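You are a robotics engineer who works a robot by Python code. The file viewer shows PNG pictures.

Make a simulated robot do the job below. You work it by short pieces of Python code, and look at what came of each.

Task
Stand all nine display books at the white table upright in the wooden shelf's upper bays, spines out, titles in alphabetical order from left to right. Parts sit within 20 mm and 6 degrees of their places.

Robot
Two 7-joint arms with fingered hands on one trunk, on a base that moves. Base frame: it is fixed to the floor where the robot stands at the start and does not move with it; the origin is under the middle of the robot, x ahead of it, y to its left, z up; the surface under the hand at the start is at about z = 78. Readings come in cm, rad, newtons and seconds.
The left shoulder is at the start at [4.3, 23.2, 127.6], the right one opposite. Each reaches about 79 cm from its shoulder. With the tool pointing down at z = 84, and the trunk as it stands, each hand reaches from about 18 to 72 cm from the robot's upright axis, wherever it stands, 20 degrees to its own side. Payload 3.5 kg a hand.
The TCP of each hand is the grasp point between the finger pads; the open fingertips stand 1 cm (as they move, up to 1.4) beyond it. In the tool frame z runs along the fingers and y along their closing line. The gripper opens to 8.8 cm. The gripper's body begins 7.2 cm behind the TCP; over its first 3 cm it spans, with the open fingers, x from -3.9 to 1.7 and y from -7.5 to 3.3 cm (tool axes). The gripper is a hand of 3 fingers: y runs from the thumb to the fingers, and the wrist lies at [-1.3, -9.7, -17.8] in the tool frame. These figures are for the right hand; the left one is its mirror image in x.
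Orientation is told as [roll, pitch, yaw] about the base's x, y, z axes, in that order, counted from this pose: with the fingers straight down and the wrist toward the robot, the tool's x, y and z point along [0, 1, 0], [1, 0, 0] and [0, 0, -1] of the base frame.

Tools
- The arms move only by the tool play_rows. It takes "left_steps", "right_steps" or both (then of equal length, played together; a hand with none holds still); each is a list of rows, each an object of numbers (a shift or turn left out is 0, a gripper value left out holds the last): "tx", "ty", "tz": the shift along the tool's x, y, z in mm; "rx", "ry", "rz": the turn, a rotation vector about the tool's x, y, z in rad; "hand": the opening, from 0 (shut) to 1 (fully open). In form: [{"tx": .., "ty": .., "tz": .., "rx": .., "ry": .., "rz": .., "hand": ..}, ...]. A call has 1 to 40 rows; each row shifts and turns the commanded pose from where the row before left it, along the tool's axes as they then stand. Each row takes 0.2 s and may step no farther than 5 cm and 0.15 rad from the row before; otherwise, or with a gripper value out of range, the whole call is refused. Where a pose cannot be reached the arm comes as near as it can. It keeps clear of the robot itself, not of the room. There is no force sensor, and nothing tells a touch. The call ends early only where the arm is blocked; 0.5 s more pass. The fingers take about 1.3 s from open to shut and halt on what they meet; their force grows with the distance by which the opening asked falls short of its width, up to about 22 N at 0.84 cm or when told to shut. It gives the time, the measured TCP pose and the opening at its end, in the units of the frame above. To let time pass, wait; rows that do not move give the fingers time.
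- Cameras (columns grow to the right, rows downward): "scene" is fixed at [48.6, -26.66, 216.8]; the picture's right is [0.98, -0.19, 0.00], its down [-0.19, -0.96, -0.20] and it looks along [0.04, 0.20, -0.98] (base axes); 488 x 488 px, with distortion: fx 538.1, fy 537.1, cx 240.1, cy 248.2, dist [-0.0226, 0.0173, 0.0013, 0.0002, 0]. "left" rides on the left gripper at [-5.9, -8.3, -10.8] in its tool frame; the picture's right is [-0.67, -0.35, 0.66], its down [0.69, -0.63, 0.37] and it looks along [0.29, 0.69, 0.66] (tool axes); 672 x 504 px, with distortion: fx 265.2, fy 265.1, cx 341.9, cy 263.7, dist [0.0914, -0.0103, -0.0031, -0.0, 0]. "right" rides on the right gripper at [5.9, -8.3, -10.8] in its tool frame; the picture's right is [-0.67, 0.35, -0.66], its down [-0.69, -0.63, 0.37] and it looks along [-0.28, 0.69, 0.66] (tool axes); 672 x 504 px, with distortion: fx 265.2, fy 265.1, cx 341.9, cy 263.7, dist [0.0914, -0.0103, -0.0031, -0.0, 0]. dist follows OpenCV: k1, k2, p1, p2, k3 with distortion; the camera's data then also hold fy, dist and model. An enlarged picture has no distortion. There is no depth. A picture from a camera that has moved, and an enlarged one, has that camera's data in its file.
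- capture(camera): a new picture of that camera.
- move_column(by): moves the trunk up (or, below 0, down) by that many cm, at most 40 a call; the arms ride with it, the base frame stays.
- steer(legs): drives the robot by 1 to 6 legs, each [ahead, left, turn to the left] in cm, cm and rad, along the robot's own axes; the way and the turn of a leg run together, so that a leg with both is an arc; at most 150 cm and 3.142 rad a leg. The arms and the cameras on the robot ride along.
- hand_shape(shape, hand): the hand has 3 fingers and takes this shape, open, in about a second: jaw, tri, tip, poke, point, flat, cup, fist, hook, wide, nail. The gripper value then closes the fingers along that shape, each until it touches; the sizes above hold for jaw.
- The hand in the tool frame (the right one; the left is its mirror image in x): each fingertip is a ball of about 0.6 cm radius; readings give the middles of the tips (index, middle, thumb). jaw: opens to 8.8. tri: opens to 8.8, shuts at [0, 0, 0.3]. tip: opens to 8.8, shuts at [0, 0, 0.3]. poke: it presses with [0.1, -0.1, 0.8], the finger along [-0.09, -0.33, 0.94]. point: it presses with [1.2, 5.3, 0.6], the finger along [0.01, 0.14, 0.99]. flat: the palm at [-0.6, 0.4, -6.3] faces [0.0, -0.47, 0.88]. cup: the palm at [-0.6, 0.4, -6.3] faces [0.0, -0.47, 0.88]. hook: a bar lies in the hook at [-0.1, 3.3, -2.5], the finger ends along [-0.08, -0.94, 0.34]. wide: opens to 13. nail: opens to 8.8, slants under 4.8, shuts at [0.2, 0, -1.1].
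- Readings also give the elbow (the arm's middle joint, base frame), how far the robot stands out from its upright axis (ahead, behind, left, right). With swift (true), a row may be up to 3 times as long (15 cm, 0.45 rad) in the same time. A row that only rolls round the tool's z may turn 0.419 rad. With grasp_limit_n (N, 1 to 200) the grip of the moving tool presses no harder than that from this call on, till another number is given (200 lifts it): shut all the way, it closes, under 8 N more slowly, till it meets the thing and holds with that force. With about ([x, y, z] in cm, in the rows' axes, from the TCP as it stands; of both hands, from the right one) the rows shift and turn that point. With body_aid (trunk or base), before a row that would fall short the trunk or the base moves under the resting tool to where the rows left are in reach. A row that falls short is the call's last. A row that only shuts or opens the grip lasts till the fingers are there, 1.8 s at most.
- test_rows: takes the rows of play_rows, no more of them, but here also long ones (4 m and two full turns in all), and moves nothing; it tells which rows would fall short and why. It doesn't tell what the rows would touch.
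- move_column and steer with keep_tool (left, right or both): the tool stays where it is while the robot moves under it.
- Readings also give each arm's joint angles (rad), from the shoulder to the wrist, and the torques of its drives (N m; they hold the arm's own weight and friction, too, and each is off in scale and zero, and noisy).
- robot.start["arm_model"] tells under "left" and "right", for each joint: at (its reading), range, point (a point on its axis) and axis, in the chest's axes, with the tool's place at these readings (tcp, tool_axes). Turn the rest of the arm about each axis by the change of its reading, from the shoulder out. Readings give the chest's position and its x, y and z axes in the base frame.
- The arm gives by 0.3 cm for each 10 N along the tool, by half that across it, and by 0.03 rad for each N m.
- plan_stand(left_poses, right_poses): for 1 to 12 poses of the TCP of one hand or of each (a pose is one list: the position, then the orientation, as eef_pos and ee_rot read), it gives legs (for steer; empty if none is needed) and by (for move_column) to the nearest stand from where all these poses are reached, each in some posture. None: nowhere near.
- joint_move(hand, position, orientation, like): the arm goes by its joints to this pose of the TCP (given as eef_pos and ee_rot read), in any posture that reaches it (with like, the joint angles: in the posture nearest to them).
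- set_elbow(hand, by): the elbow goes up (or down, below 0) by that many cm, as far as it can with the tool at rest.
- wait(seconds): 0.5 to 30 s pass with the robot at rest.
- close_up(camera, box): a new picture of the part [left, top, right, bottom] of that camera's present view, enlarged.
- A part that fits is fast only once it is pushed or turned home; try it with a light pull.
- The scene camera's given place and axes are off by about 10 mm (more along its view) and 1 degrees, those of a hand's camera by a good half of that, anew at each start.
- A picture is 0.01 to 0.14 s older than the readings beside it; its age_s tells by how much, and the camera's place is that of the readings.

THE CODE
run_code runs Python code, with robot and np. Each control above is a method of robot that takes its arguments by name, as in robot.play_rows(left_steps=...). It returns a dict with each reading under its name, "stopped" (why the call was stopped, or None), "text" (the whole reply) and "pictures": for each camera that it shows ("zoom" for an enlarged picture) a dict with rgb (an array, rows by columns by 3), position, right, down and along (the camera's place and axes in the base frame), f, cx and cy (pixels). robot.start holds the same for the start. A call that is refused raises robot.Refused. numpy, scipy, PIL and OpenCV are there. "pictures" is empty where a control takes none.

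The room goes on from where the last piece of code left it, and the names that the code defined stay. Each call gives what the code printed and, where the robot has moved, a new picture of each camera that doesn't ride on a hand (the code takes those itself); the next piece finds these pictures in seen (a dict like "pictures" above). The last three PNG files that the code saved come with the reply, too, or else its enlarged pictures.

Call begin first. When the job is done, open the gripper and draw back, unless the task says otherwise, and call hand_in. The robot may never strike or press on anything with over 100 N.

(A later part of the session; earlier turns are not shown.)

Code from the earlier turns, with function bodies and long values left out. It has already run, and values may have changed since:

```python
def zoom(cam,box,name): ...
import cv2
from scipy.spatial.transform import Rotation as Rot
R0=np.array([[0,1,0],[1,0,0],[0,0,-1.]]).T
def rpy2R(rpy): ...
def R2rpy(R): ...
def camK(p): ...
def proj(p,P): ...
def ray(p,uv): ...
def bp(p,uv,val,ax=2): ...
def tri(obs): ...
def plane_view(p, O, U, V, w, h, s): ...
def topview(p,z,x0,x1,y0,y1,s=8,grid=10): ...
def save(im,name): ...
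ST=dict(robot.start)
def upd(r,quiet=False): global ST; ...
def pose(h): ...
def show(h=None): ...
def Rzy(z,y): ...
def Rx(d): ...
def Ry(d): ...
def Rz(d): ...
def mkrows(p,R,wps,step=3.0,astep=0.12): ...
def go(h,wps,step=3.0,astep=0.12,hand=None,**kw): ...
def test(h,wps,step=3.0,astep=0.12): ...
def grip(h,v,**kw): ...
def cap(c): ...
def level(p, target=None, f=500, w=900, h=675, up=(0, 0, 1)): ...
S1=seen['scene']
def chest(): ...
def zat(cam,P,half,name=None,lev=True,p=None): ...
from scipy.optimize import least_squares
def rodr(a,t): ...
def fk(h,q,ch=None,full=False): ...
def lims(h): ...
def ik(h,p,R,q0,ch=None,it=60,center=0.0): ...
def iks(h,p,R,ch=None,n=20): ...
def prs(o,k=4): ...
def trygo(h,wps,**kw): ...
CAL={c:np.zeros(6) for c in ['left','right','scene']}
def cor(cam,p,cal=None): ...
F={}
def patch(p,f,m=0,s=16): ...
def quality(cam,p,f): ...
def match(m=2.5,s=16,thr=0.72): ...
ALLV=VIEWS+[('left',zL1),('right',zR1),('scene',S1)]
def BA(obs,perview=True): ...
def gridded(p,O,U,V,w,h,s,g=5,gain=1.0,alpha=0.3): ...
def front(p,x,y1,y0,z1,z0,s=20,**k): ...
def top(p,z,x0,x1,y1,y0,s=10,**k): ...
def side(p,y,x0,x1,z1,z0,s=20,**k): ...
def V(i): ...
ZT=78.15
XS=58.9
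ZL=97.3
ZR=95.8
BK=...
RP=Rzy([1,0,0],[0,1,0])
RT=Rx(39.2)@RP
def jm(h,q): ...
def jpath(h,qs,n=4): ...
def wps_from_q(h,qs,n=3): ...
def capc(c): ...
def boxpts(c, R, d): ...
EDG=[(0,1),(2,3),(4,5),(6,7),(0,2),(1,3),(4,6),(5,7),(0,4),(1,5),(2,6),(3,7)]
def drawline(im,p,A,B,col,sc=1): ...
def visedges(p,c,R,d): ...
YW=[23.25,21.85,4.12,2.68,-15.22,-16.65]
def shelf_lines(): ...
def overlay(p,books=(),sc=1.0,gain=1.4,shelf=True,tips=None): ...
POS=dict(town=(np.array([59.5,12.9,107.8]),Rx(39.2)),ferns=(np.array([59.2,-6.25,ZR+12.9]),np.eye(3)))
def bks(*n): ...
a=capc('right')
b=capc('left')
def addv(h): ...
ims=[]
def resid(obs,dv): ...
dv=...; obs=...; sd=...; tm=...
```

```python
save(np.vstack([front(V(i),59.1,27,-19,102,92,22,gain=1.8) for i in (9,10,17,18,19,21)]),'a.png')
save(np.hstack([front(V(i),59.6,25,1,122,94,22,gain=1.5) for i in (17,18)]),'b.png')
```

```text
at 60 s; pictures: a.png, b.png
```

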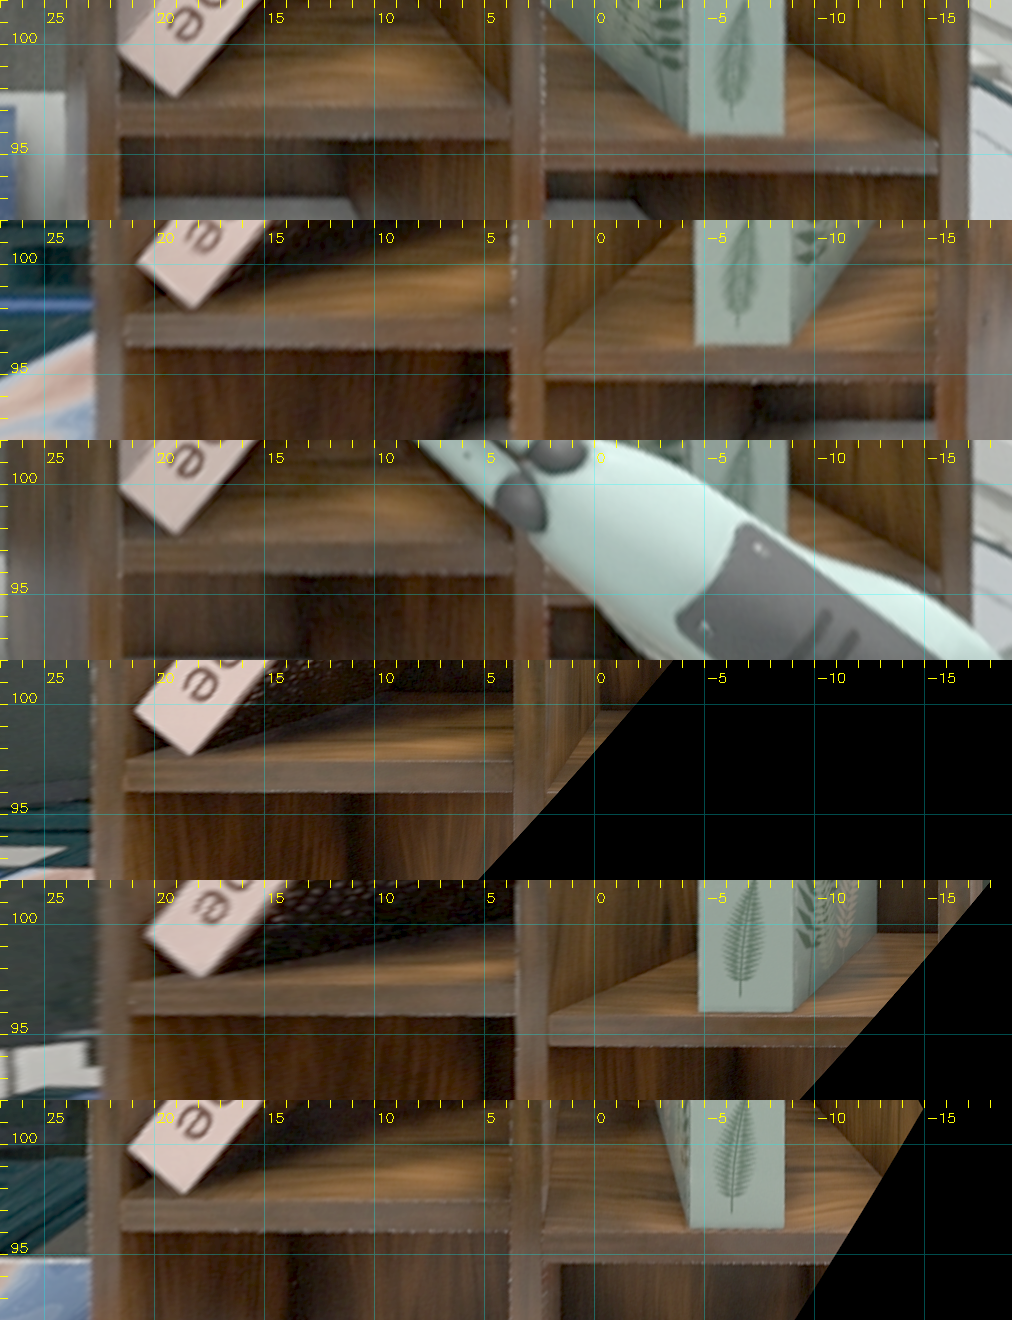

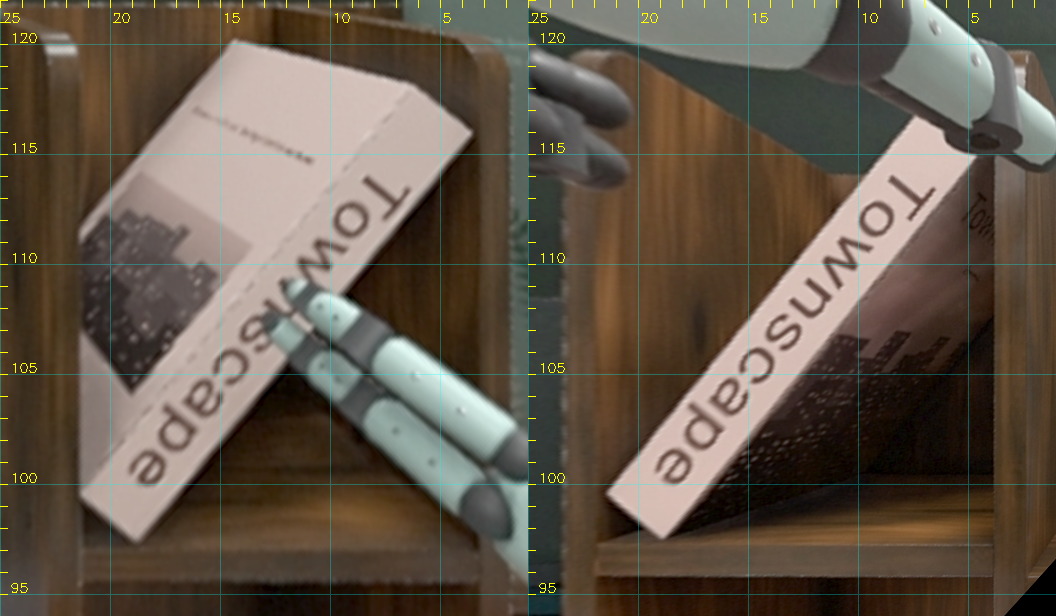

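```python
YW=[22.85,21.41,3.72,2.28,-15.6,-17.04];ZL=97.4;ZR=95.9;XS=59.0;ZT=78.25
POS['town']=(np.array([59.7,12.5,107.85]),Rx(39.2));POS['ferns']=(np.array([59.3,-6.62,ZR+12.9]),np.eye(3))
trygo('right',[([53,12.5,107.85],RT)],step=3,hand=0.8)
show('right')
trygo('right',[([63.4,12.5,107.85],RT)],step=1.5)
show('right')
def look(books=None,sc=1.3,**k):
    global cR,cL
    cR=capc('right');cL=capc('left');bb=bks() if books is None else books
    save(overlay(cR,bb,sc,tips='right',**k),'a.png');save(overlay(cL,bb,sc,tips='right',**k),'b.png')
look()
```

```text
right p [ 53.14  12.62 107.84] z [1.    0.003 0.   ] y [-0.002  0.773  0.634] gap 7.12 jaw q [ 0.73  0.52 -0.61  1.85 -0.77 -0.46  0.67] elb [17.44, -16.9, 94.36]
base [-7.63, 17.73, 0.003] chest [-6.54, 17.98, 115.3] trunk [-23.1, 22.3] t 62.6
right p [ 63.3   12.68 107.98] z [1.    0.001 0.001] y [-0.002  0.774  0.633] gap 7.12 jaw q [ 0.85  0.18 -0.22  1.36 -1.35  0.08  0.73] elb [20.29, -7.11, 94.55]
base [-7.63, 17.73, 0.003] chest [-6.63, 18.13, 115.49] trunk [-23.1, 22.3] t 64.5
at 64 s; pictures: scene, a.png, b.png
```

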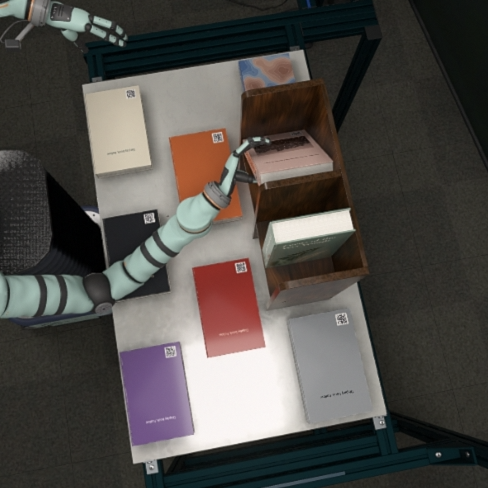

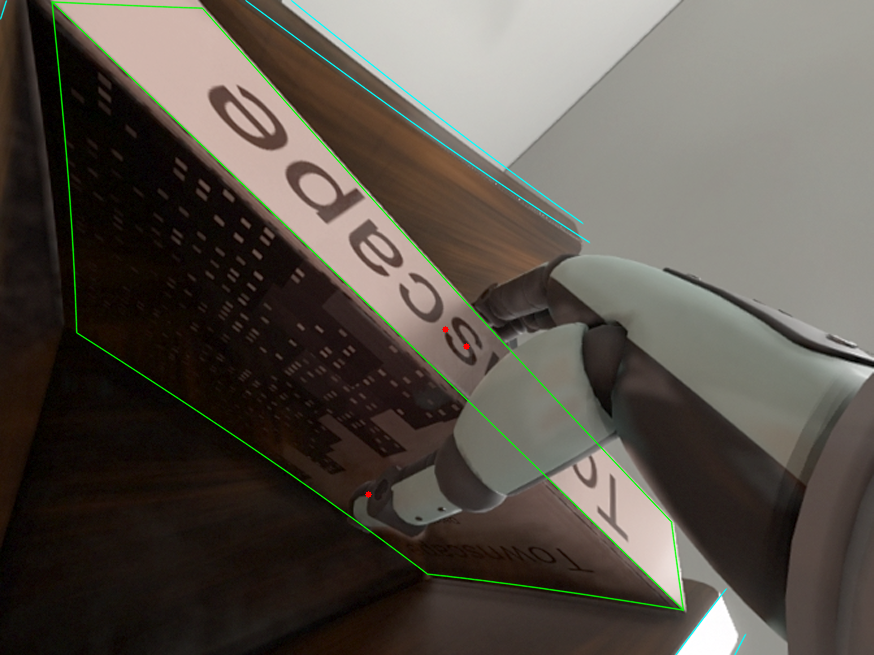

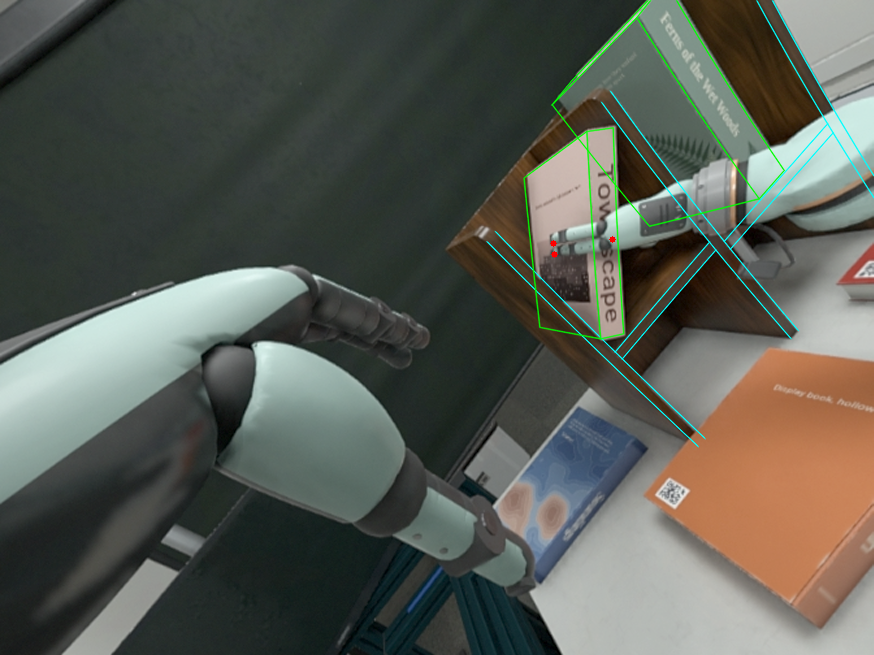

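```python
grip('right',0.0)
print(ST['right_finger_gap'],ST['right_fingertips']);show('right')
HELD=None
def attach(n):
    global HELD
    p,R=pose('right');c,B=POS[n];HELD=(n,R.T@(c-p),R.T@B)
def follow():
    if HELD:
        p,R=pose('right');POS[HELD[0]]=(p+R@HELD[1],R@HELD[2])
attach('town')
p,R=pose('right')
go('right',[(p+[0,0,0.5],Rx(-1.0)@R,0.5),(p+[0,0,1.6],Rx(-6)@R,0.5)],astep=0.03)
follow();print(ST['right_finger_gap'],ST['right_fingertips']);show('right')
look()
```

```text
2.51 [[0.51, 1.85, 0.27], [-1.03, 1.94, 0.29], [0.02, -2.11, 0.31]]
right p [ 63.24  12.6  108.05] z [1.    0.002 0.   ] y [-0.002  0.774  0.633] gap 2.51 jaw q [ 0.85  0.19 -0.24  1.37 -1.35  0.06  0.74] elb [20.58, -7.62, 94.43]
base [-7.63, 17.73, 0.005] chest [-6.6, 18.18, 115.49] trunk [-23.1, 22.3] t 67.3
2.57 [[0.55, 1.78, 0.38], [-0.87, 1.89, 0.29], [-0.05, -2.19, 0.26]]
right p [ 63.22  12.31 109.62] z [ 1.     0.001 -0.001] y [-0.     0.836  0.549] gap 2.57 jaw q [ 0.99  0.48 -0.6   1.42 -0.98 -0.22  0.83] elb [23.46, -13.97, 99.57]
base [-7.63, 17.73, 0.003] chest [-6.56, 18.04, 115.4] trunk [-23.1, 22.3] t 69.3
at 69 s; pictures: scene, a.png, b.png
```

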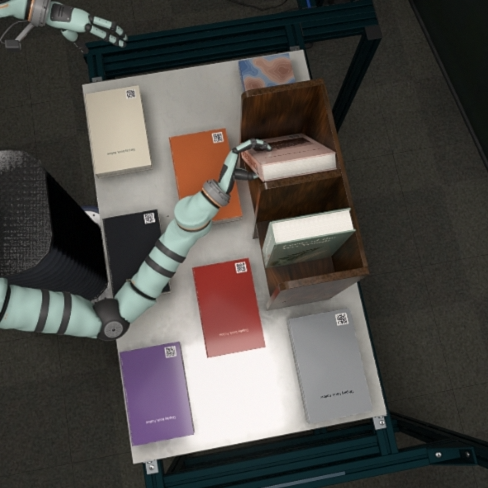

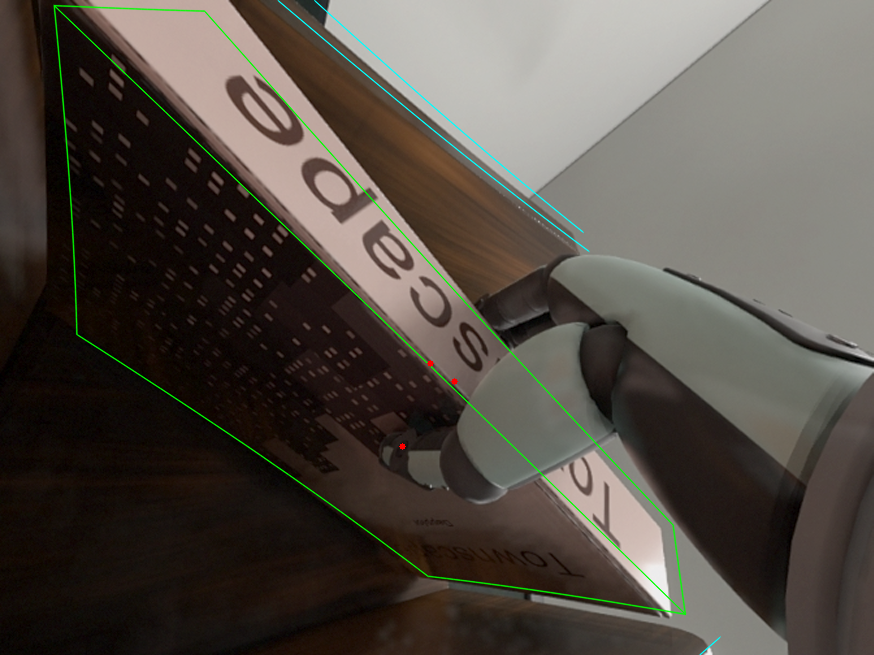

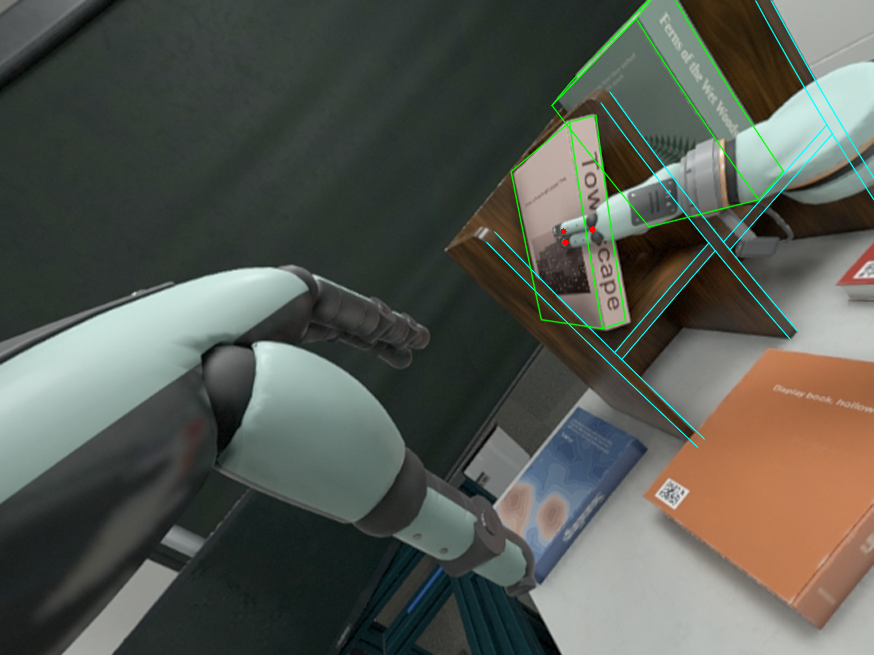

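```python
go('right',[([63.3,12.4,110.9],Rx(22)@RP,0.7),([63.3,12.4,110.9],RP)],astep=0.06)
follow();print(ST['right_finger_gap'],ST['right_fingertips']);show('right')
from scipy.ndimage import map_coordinates,gaussian_filter
HM=np.zeros((504,672),np.uint8)
cv2.fillPoly(HM,[np.array([(672,250),(560,210),(450,188),(415,195),(360,222),(352,245),(372,285),(340,320),(305,318),(282,340),(295,372),(335,392),(385,392),(470,350),(520,440),(560,504),(672,504)])],1)
HML=np.zeros((504,672),np.uint8)
cv2.fillPoly(HML,[np.array([(0,240),(130,205),(235,198),(336,248),(330,290),(290,295),(330,350),(385,380),(420,440),(400,465),(330,425),(250,400),(180,370),(60,504),(0,504)])],1)
def seg_occ(p,P,caps):
    # points P hidden by capsules (A,B,r)
    c=np.array(p['position']);occ=np.zeros(len(P),bool);v=P-c;L=np.linalg.norm(v,axis=1);v=v/L[:,None]
    for A,B,r in caps:
        for Q in np.linspace(A,B,max(2,int(np.linalg.norm(np.array(B)-A)/(0.6*r))+1)):
            t=v@(Q-c);d=np.linalg.norm(Q-c-v*t[:,None],axis=1);occ|=(d<r)&(t<L+0.5)&(t>0)
    return occ
def armcaps(h='right'):
    p,R=pose(h);_,_,pts,_=fk(h,ST[h+'_joint angles'],full=True);T=lambda v:p+R@np.array(v,float);ft=ST[h+'_fingertips'];sx=1 if h=='right' else -1
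    return [(pts[3],pts[5],5.5),(pts[1],pts[3],6.5),(pts[5],T([-.5*sx,-3,-9]),4.6),(T([0,-3,-9]),T([0,2,-6.5]),3.0),(T([0,2.5,-6]),T(ft[0]),1.8),(T([0,2.5,-6]),T(ft[1]),1.8),(T([0,-3,-7]),T(ft[2]),2.0),(T([5.9*sx,-8.3,-10.8]),T([5.9*sx,-8.3,-12]),3.5)]
def box_occ(p,P,c,R,d):
    o=R.T@(np.array(p['position'])-c);q=(P-c)@R;v=q-o
    lo=np.array([0,-d[1]/2,-d[2]/2])+0.02;hi=np.array([d[0],d[1]/2,d[2]/2])-0.02
    with np.errstate(all='ignore'):
        t1=(lo-o)/v;t2=(hi-o)/v
    tn=np.minimum(t1,t2).max(1);tf=np.maximum(t1,t2).min(1)
    return (tn<tf)&(tn<0.999)&(tf>0)
def shelf_boxes():
    I=np.eye(3);B=[(np.array([XS,(YW[i]+YW[i+1])/2,99.3]),I,[20,1.44,42.2]) for i in (0,2,4)]
    B+=[(np.array([XS,(YW[1]+YW[2])/2,ZL-0.72]),I,[20,17.7,1.44]),(np.array([XS,(YW[3]+YW[4])/2,ZR-0.72]),I,[20,17.9,1.44])]
    return B
def fitbook(n,views,rng=(1.0,0.5,0.25,0.15),dims=False,fix=None,verbose=True,prior=(1.0,0.08)):
    c0,B0=POS[n];d0=np.array(BK[n],float);x=np.zeros(9)
    mk=lambda x:(c0+x[:3],Rot.from_rotvec(x[3:6]).as_matrix()@B0,d0+x[6:])
    ims=[gaussian_filter(np.sqrt(p['rgb'].astype(float)+3),(0.8,0.8,0)) for _,p in views]
    caps=armcaps('right')+armcaps('left');others=shelf_boxes()+[(POS[k][0],POS[k][1],BK[k]) for k in POS if k!=n]
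    for rg in rng:
        c,B,d=mk(x);C=boxpts(c,B,d);M=[]
        for vi,(cam,p) in enumerate(views):
            H,W=p['rgb'].shape[:2]
            for a,b in visedges(p,c,B,d):
                L=np.linalg.norm(C[a]-C[b]);t=np.linspace(0.06,0.94,max(5,int(L*1.5)));P=C[a]+t[:,None]*(C[b]-C[a])
                uv=proj(p,P);tg=proj(p,P+0.05*(C[b]-C[a])/L)-uv;tg/=np.linalg.norm(tg,axis=1,keepdims=True)+1e-9;nm=np.c_[-tg[:,1],tg[:,0]]
                ok=(uv[:,0]>6)&(uv[:,0]<W-6)&(uv[:,1]>6)&(uv[:,1]<H-6)
                if cam in('right','left'):
                    ii=np.clip(uv,0,[W-1,H-1]).astype(int);ok&=(HM if cam=='right' else HML)[ii[:,1],ii[:,0]]==0
                if cam!='right': ok&=~seg_occ(p,P,caps[:8] if cam.startswith('left') else caps)
                for o in others: ok&=~box_occ(p,P,*o)
                if ok.sum()<3: continue
                t,uv,nm,P=t[ok],uv[ok],nm[ok],P[ok]
                ppc=p['f']/((P-p['position'])@p['along'])
                s=np.linspace(-1,1,61);off=s[None,:]*np.maximum(rg*ppc,2.0)[:,None]
                def samp(o):
                    q=uv[:,None,:]+o[...,None]*nm[:,None,:];return np.stack([map_coordinates(ims[vi][...,k],[q[...,1],q[...,0]],order=1,mode='nearest') for k in range(3)],-1)
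                g=np.linalg.norm(samp(off+0.7)-samp(off-0.7),axis=2);g=g*np.exp(-0.5*(s/0.9)**2)
                g2=gaussian_filter(g,(1.0,0.5),mode='nearest');j=g2.argmax(1)
                for k in range(len(t)):
                    if 1<j[k]<59 and g2[k,j[k]]>0.25: M.append((vi,a,b,t[k],uv[k]+off[k,j[k]]*nm[k],nm[k],ppc[k],min(1,g2[k,j[k]]/1.0)))
        G=[[m for m in M if m[0]==vi] for vi in range(len(views))]
        G=[[np.array([m[i] for m in g]) for i in range(1,8)] if g else None for g in G]
        def res(x):
            C=boxpts(*mk(x));out=[]
            for (cam,p),g in zip(views,G):
                if g is None: continue
                a,b,t,uv,nm,ppc,w=g;P=C[a]+t[:,None]*(C[b]-C[a])
                out.append(((proj(p,P)-uv)*nm).sum(1)/ppc*w/(0.04 if cam=='right' else 0.08))
            out.append(x[:3]/prior[0]);out.append(x[3:6]/prior[1]);out.append(x[6:]/(np.array([1,0.2,0.4]) if dims else 1e-4))
            if fix is not None: out.append(x[fix]/1e-4)
            return np.concatenate(out)
        s_=least_squares(lambda x:(lambda r:np.r_[np.sign(r[:len(M)])*np.sqrt(2*np.log1p(r[:len(M)]**2/2)),r[len(M):]])(res(x)),x,x_scale=[1,1,1,.1,.1,.1,1,1,1],diff_step=None,max_nfev=40);x=s_.x
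    r=res(x)[:len(M)];c,B,d=mk(x);POS[n]=(c,B)
    if dims: BK[n]=list(d)
    if verbose: print(n,'c',c.round(2),'rpy deg',Rot.from_matrix(B).as_euler('xyz',degrees=True).round(2),'d',d.round(2),'shift',x[:3].round(2),np.degrees(x[3:6]).round(1),'n',[0 if g is None else len(g[0]) for g in G],'inl',(np.abs(r)<2).mean().round(2))
def scenez(P,half=70):
    p=S1;uv=proj(cor('scene',p),P)[0];u=np.clip(uv[0],half,488-half);v=np.clip(uv[1],half,488-half)
    return cor('scene',robot.close_up(camera='scene',box=[int(u-half),int(v-half),int(u+half),int(v+half)])['pictures']['zoom'])
def measure(n,dims=False,cams=('right','left','scene'),pics=True,**k):
    global cR,cL,cS
    follow();c,B=POS[n];cR=capc('right');cL=capc('left');cS=scenez(c+B@[7,0,0],85)
    fitbook(n,[v for v in [('right',cR),('left',cL),('scene',cS)] if v[0] in cams],dims=dims,**k)
    if HELD and HELD[0]==n: attach(n)
    if pics:
        save(overlay(cR,bks(n),1.3),'a.png');save(np.hstack([overlay(cL,bks(n),1.3)[:634,250:],overlay(cS,bks(n),1.3)[:634]]),'b.png')
measure('town',dims=True)
```

```text
2.59 [[0.55, 1.78, 0.38], [-0.87, 1.89, 0.29], [-0.05, -2.19, 0.26]]
right p [ 63.29  12.51 110.89] z [ 1.    -0.001  0.005] y [0.001 1.    0.002] gap 2.59 jaw q [ 1.5   0.86 -1.33  1.51 -0.27 -0.4   0.48] elb [26.21, -18.88, 115.75]
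base [-7.63, 17.73, 0.003] chest [-6.55, 18.03, 115.4] trunk [-23.1, 22.3] t 72.1
town c [ 59.46  12.13 111.36] rpy deg [-0.17  3.51 -0.3 ] d [14.81  3.42 23.38] shift [-0.29 -0.19  0.58] [-0.2  3.9 -0.1] n [128, 147, 126] inl 0.93
at 72 s; pictures: scene, a.png, b.png
```

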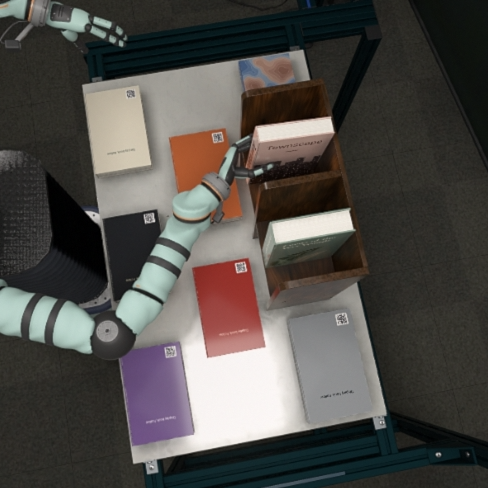

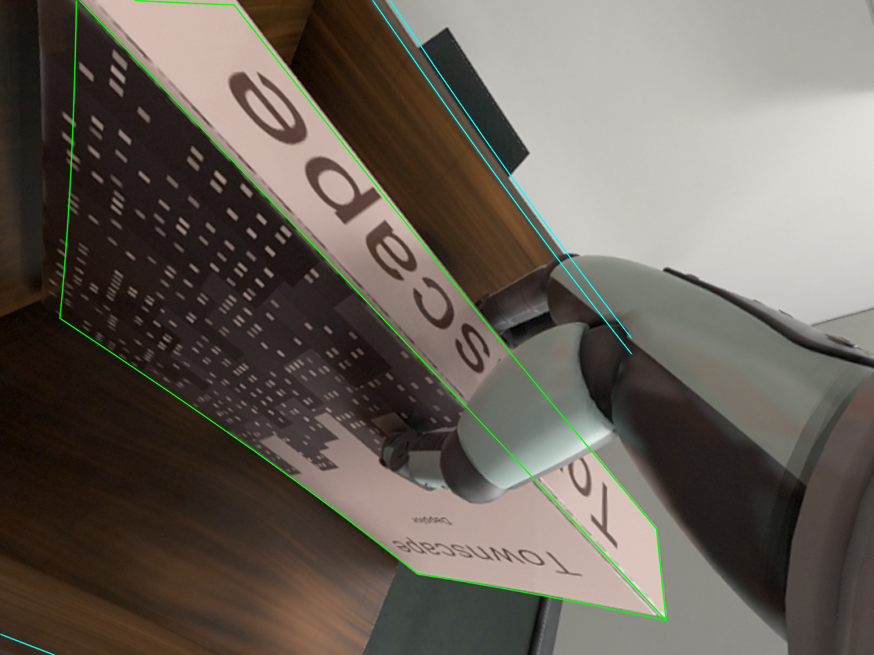

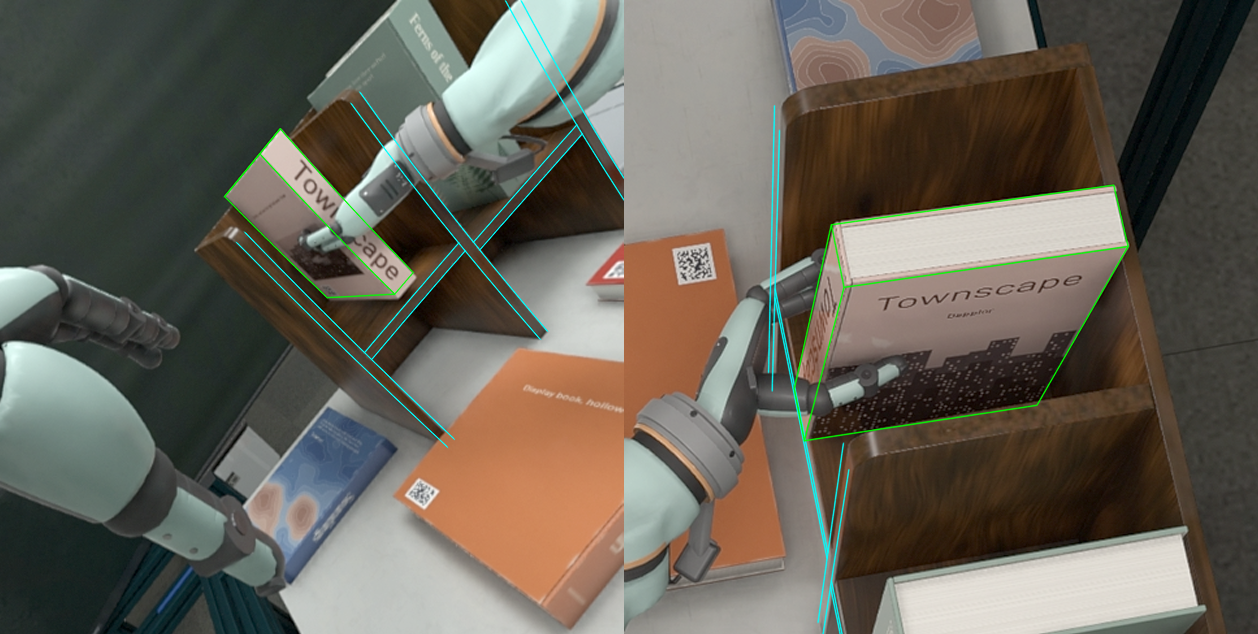

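```python
c,B=POS['town'];POS['town']=(c-B@[0,0,0.4],B);BK['town']=[14.8,3.3,24.2];attach('town')
measure('town',dims=True,rng=(0.4,0.25,0.15))
print(boxpts(*POS['town'],BK['town']).round(2))
```

```text
town c [ 59.41  12.16 111.05] rpy deg [-0.07  3.73 -0.41] d [14.82  3.42 24.07] shift [-0.02  0.03  0.09] [ 0.1  0.2 -0.1] n [131, 141, 125] inl 0.97
[[ 58.62  10.44  99.04]
 [ 60.18  10.46 123.06]
 [ 58.64  13.86  99.03]
 [ 60.21  13.88 123.06]
 [ 73.41  10.34  98.08]
 [ 74.97  10.36 122.1 ]
 [ 73.43  13.75  98.07]
 [ 75.    13.77 122.1 ]]
at 72 s; pictures: a.png, b.png
```

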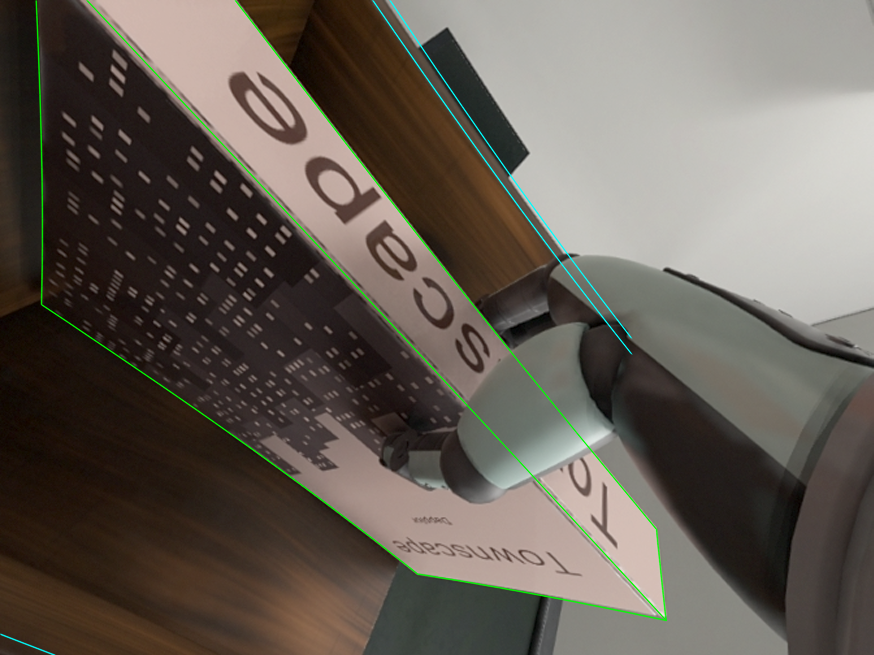

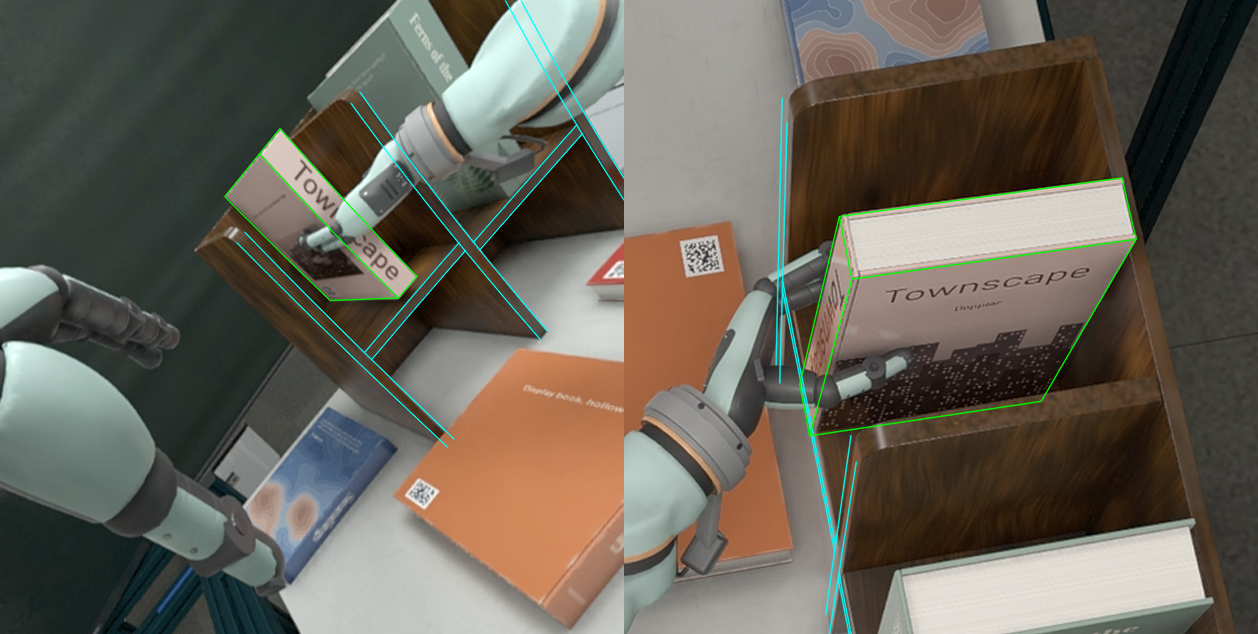

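```python
I3=np.eye(3)
def tcp_for(c,B):
    R=B@HELD[2].T;return np.array(c,float)-R@HELD[1],R
def bookgo(wps,step=2.0,astep=0.08,chk=True,**k):
    w=[tcp_for(x[0],x[1])+tuple(x[2:]) for x in wps]
    if chk:
        t=test('right',w)
        if 'would fall short' in t: print(t);return False
    go('right',w,step=step,astep=astep,**k);follow();return True
def goto_base(x,y,th=0.0):
    bx,by,bt=ST['robot x, y, heading'];d=Rz(-np.degrees(bt))@np.array([x-bx,y-by,0])
    upd(robot.steer(legs=[[float(d[0]),float(d[1]),float(th-bt)]]));follow()
bookgo([([58.5,12.3,111.2],I3),([41.5,12.3,111.2],I3)])
show('right')
goto_base(-8,-3)
show()
bookgo([([41.5,-12.3,ZR+12.04+1.2],I3)])
measure('town',rng=(0.6,0.3,0.15));show('right')
```

```text
right p [ 45.37  12.71 111.44] z [0.998 0.004 0.061] y [-0.003  1.    -0.005] gap 2.58 jaw q [ 1.4   1.09 -1.32  2.28 -0.02 -1.01  0.44] elb [22.34, -24.92, 116.05]
base [-7.63, 17.73, 0.003] chest [-6.61, 17.88, 115.57] trunk [-23.1, 22.3] t 74.5
left p [ 33.56  16.9  119.92] z [ 0.446 -0.149 -0.883] y [ 0.84  -0.273  0.47 ] gap 8.76 jaw q [ 0.38  2.19  0.28  2.43 -2.02  0.75 -2.11] elb [-1.47, 45.29, 133.46]
right p [ 45.    -8.24 111.44] z [ 0.998 -0.001  0.067] y [ 0.001  1.    -0.003] gap 2.45 jaw q [ 1.39  1.08 -1.31  2.28 -0.04 -1.01  0.45] elb [21.55, -45.84, 115.49]
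base [-8.52, -2.64, -0.005] chest [-7.14, -2.81, 115.51] trunk [-23.1, 22.3] t 76.7
town c [ 41.51 -12.08 109.41] rpy deg [-0.29  1.43 -1.37] d [14.82  3.42 24.07] shift [0.05 0.26 0.29] [-0.5  1.5 -1.5] n [96, 64, 92] inl 0.89
right p [ 45.33 -11.96 109.22] z [0.997 0.008 0.072] y [-0.008  1.     0.006] gap 2.45 jaw q [ 1.27  1.19 -1.29  2.28 -0.23 -0.87  0.5 ] elb [18.7, -48.76, 114.61]
base [-8.52, -2.62, -0.005] chest [-7.16, -2.78, 115.52] trunk [-23.1, 22.3] t 77.7
at 78 s; pictures: scene, a.png, b.png
```

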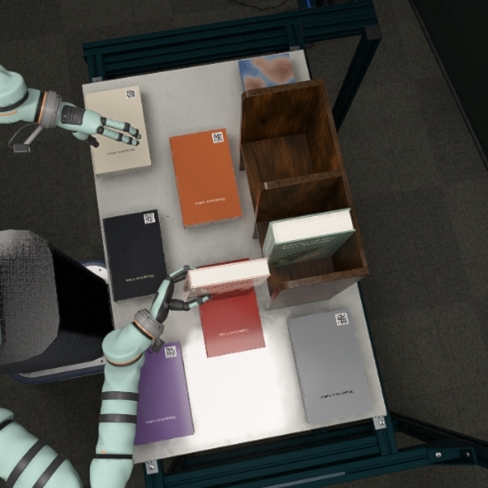

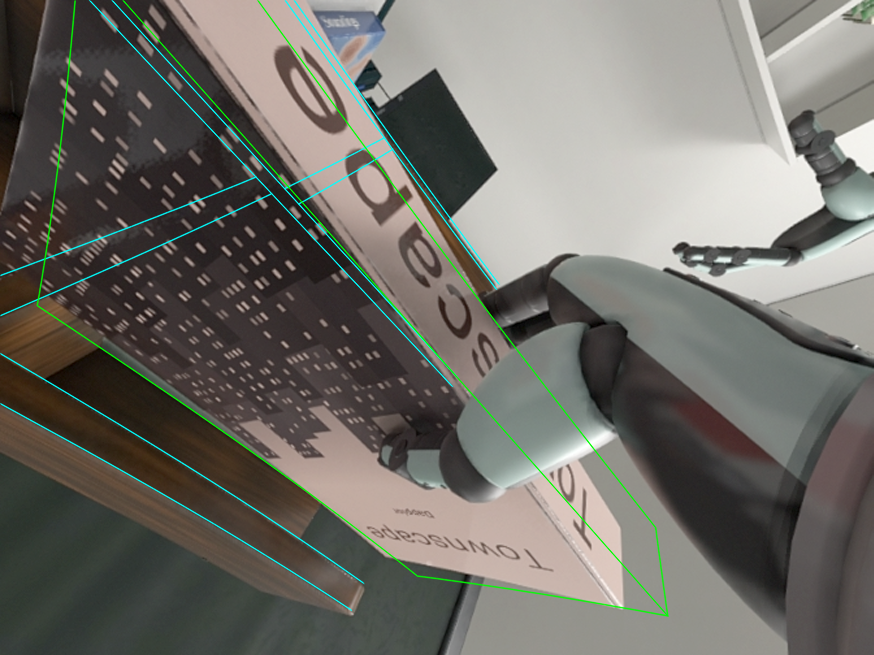

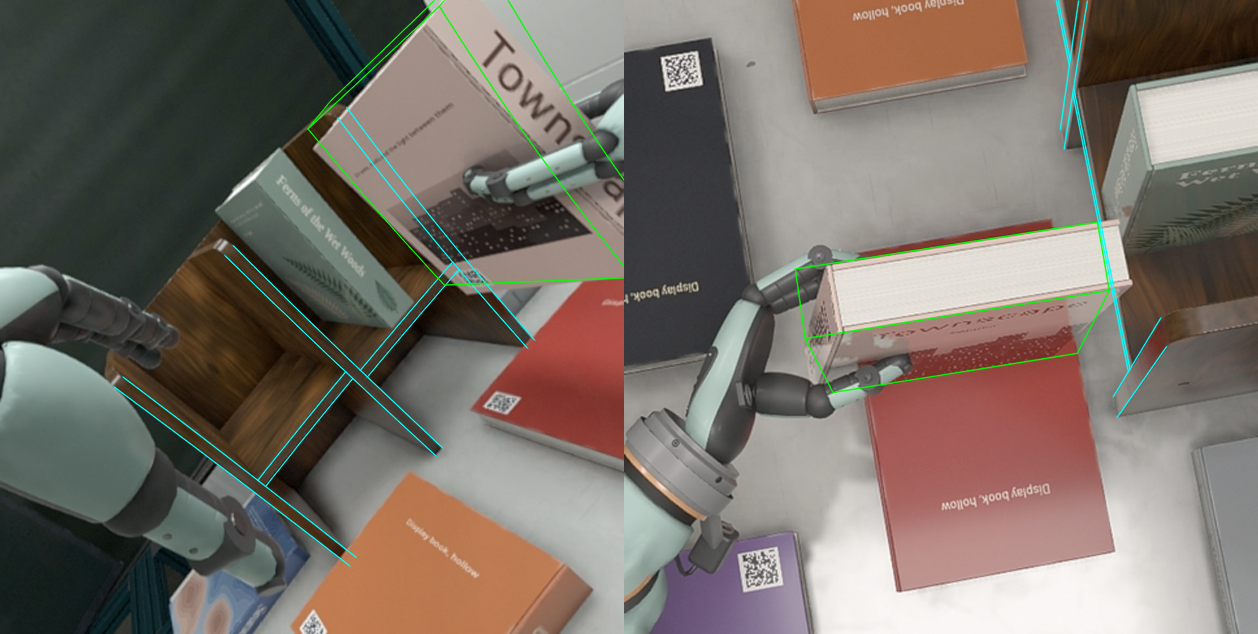

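```python
def edgescore(n,c,B,views,gims,caps):
    d=BK[n];C=boxpts(c,B,d);tot=0
    for (cam,p),im in zip(views,gims):
        H,W=p['rgb'].shape[:2]
        for a,b in visedges(p,c,B,d):
            L=np.linalg.norm(C[a]-C[b]);t=np.linspace(0.06,0.94,max(4,int(L)));P=C[a]+t[:,None]*(C[b]-C[a])
            uv=proj(p,P);tg=proj(p,P+0.05*(C[b]-C[a])/L)-uv;tg/=np.linalg.norm(tg,axis=1,keepdims=True)+1e-9;nm=np.c_[-tg[:,1],tg[:,0]]
            ok=(uv[:,0]>6)&(uv[:,0]<W-6)&(uv[:,1]>6)&(uv[:,1]<H-6)
            if cam in('right','left'):
                ii=np.clip(uv,0,[W-1,H-1]).astype(int);ok&=(HM if cam=='right' else HML)[ii[:,1],ii[:,0]]==0
            if ok.sum()<2: continue
            uv,nm=uv[ok],nm[ok]
            s=lambda q:np.stack([map_coordinates(im[...,k],[q[:,1],q[:,0]],order=1,mode='nearest') for k in range(3)],-1)
            tot+=np.minimum(np.linalg.norm(s(uv+2*nm)-s(uv-2*nm),axis=1),2.5).sum()
    return tot
def pitchsearch(n,views,lo=-6,hi=32):
    p,R=pose('right');c,B=POS[n];g=[gaussian_filter(np.sqrt(v['rgb'].astype(float)+3),(1.5,1.5,0)) for _,v in views];best=[]
    for a in np.arange(lo,hi,1.0):
        Q=Rot.from_rotvec(B[:,1]*np.radians(a)).as_matrix()
        for dz in (0,0.25):
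            for dx in (0,0.25):
                c2=p+Q@(c-p)+B@[dx,0,-dz];best.append((edgescore(n,c2,Q@B,views,g,None),a,c2,Q@B))
    best.sort(key=lambda b:-b[0]);print('pitch search',[(round(b[0]),float(b[1])) for b in best[:5]]);POS[n]=best[0][2:]
def measure(n,dims=False,cams=('right','left','scene'),pics=True,search=True,rng=(0.6,0.35,0.2,0.15),**k):
    global cR,cL,cS
    follow();c,B=POS[n];cR=capc('right');cL=capc('left');cS=scenez(c+B@[7,0,0],85)
    vs=[v for v in [('right',cR),('left',cL),('scene',cS)] if v[0] in cams]
    held=HELD and HELD[0]==n
    if held and search: pitchsearch(n,vs)
    fitbook(n,vs,dims=dims,rng=rng,**k)
    if held:
        attach(n);print(' in hand: spine centre',HELD[1].round(2),'pitch',np.degrees(np.arctan2(HELD[2][0,0],HELD[2][2,0])).round(1))
    if pics:
        save(overlay(cR,bks(n),1.3),'a.png');save(np.hstack([overlay(cL,bks(n),1.3)[:634,250:],overlay(cS,bks(n),1.3)[:634]]),'b.png')
measure('town');print(ST['right_fingertips'])
```

```text
pitch search [(535, 6.0), (533, 7.0), (504, 7.0), (500, 5.0), (496, 8.0)]
town c [ 41.62 -12.27 109.41] rpy deg [-0.49  8.33 -0.14] d [14.82  3.42 24.07] shift [-0.17 -0.18 -0.14] [-0.2  0.9  1.3] n [115, 127, 127] inl 0.95
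 in hand: spine centre [-0.46 -0.28 -3.69] pitch 12.5
[[0.64, 1.87, 0.32], [-0.87, 1.89, 0.29], [0.09, -2.19, 0.17]]
at 78 s; pictures: a.png, b.png
```

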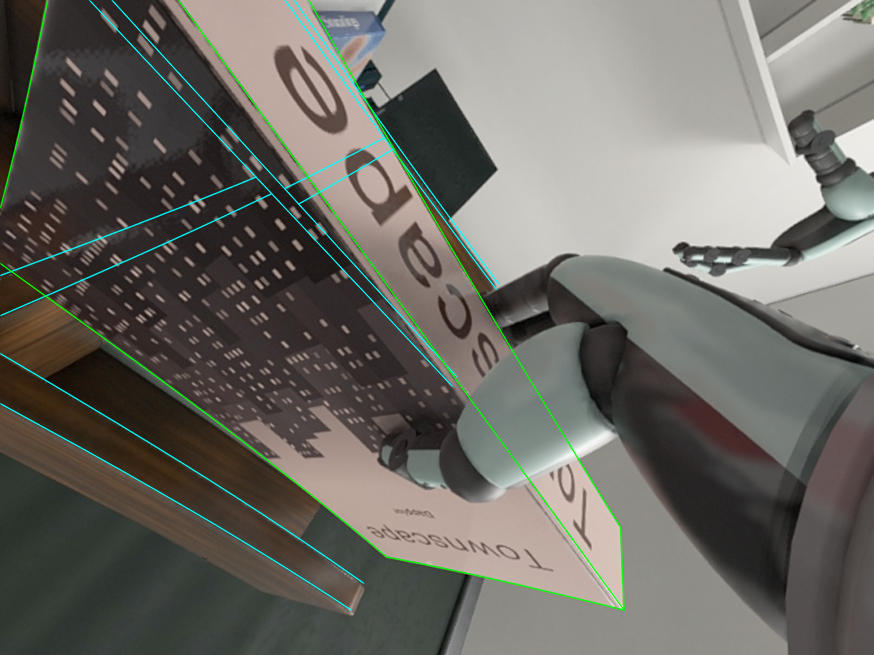

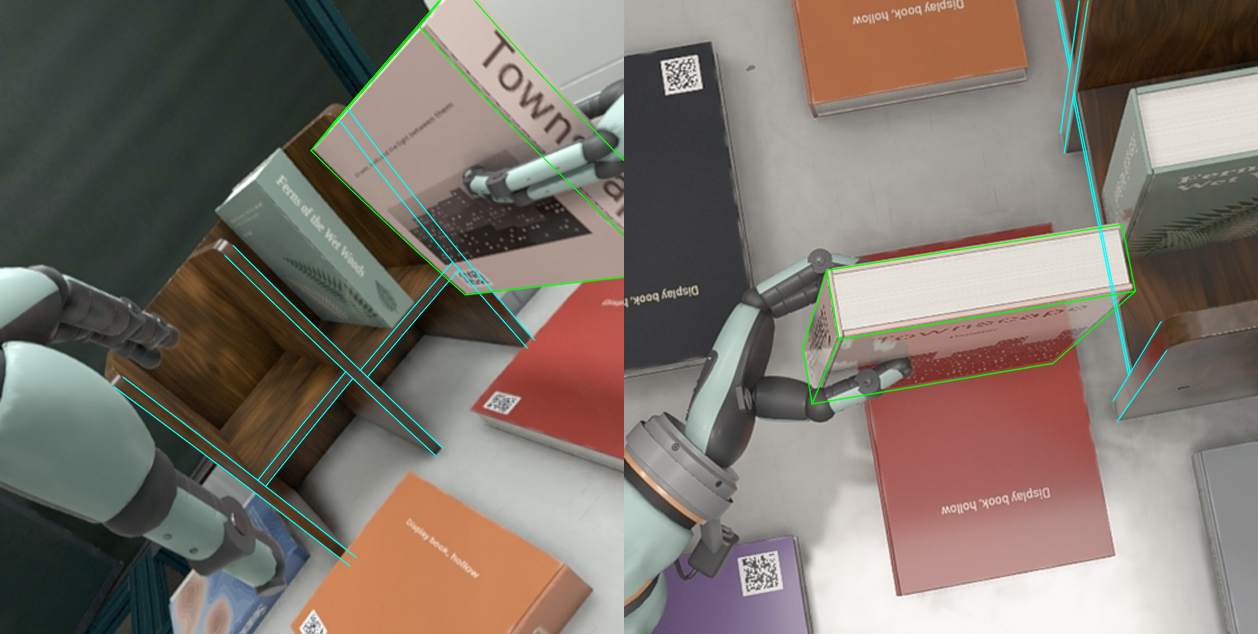

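```python
zc=ZR+BK['town'][2]/2
bookgo([([41.8,-12.3,zc+2.2],I3,0.7),([53.3,-12.3,zc+2.2],I3,1.2)],astep=0.04)
measure('town');show('right')
print(boxpts(*POS['town'],BK['town']).round(2))
```

```text
pitch search [(511, 2.0), (492, 1.0), (484, 1.0), (481, 3.0), (480, 2.0)]
town c [ 53.31 -12.45 110.22] rpy deg [-0.09  2.15  1.44] d [14.82  3.42 24.07] shift [ 0.05 -0.19  0.16] [ 0.1 -0.1  1.5] n [74, 122, 107] inl 0.93
 in hand: spine centre [-0.73 -0.46 -3.59] pitch 14.4
right p [ 56.97 -11.95 110.27] z [0.977 0.009 0.212] y [-0.011  1.     0.01 ] gap 2.45 jaw q [ 1.27  0.99 -1.21  1.77 -0.7  -0.55  0.69] elb [22.18, -44.99, 111.94]
base [-8.52, -2.62, -0.005] chest [-7.15, -2.73, 115.53] trunk [-23.1, 22.3] t 80.9
[[ 52.91 -14.19  98.19]
 [ 53.81 -14.13 122.25]
 [ 52.82 -10.77  98.19]
 [ 53.72 -10.72 122.25]
 [ 67.71 -13.82  97.64]
 [ 68.62 -13.76 121.7 ]
 [ 67.63 -10.4   97.63]
 [ 68.53 -10.34 121.69]]
at 81 s; pictures: scene, a.png, b.png
```

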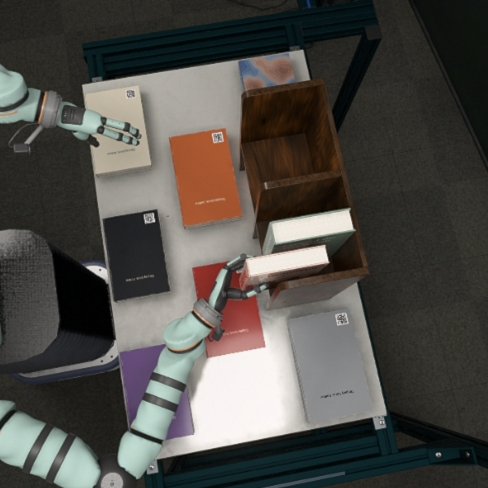

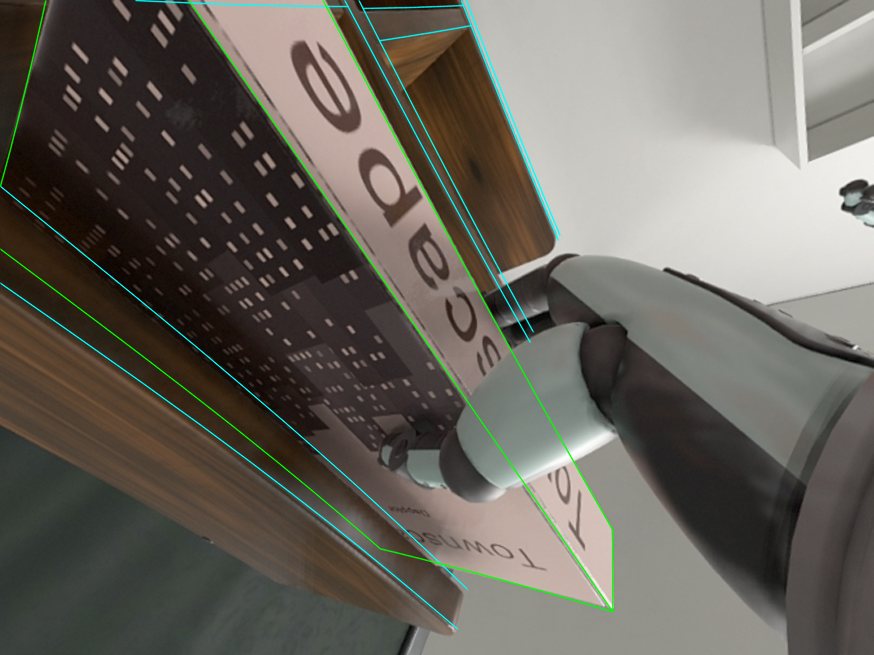

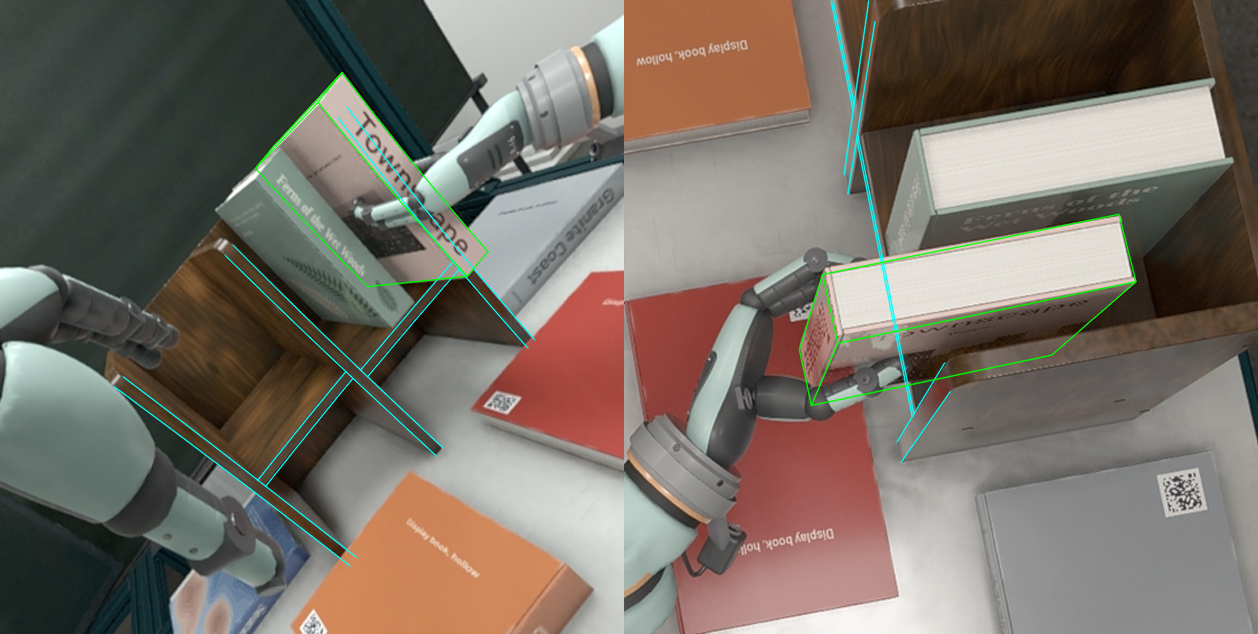

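```python
def edgematch(p,A,Bp,rg,im=None,n=None,mask=None,thr=0.25):
    A=np.array(A,float);Bp=np.array(Bp,float);H,W=p['rgb'].shape[:2]
    L=np.linalg.norm(A-Bp);t=np.linspace(0.06,0.94,n or max(5,int(L)));P=A+t[:,None]*(Bp-A)
    uv=proj(p,P);tg=proj(p,P+0.05*(Bp-A)/L)-uv;tg/=np.linalg.norm(tg,axis=1,keepdims=True)+1e-9;nm=np.c_[-tg[:,1],tg[:,0]]
    ok=(uv[:,0]>6)&(uv[:,0]<W-6)&(uv[:,1]>6)&(uv[:,1]<H-6)
    if mask is not None:
        ii=np.clip(uv,0,[W-1,H-1]).astype(int);ok&=mask[ii[:,1],ii[:,0]]==0
    return t[ok],uv[ok],nm[ok]
ims=[]
for i in (9,10,13,14,17,19):
    ims.append(front(V(i),59.0,26,-20,86,77,22,gain=1.5))
save(np.vstack(ims),'a.png')
zS=scenez([68,-8,118],70)
save(top(zS,121.7,52,84,8,-22,28,gain=1.5),'b.png')
save(np.hstack([top(V(13),121.7,55,82,8,-20,20,gain=1.5),top(V(14),121.7,55,82,8,-20,20,gain=1.5)]),'c.png')
```

```text
at 81 s; pictures: a.png, b.png, c.png
```

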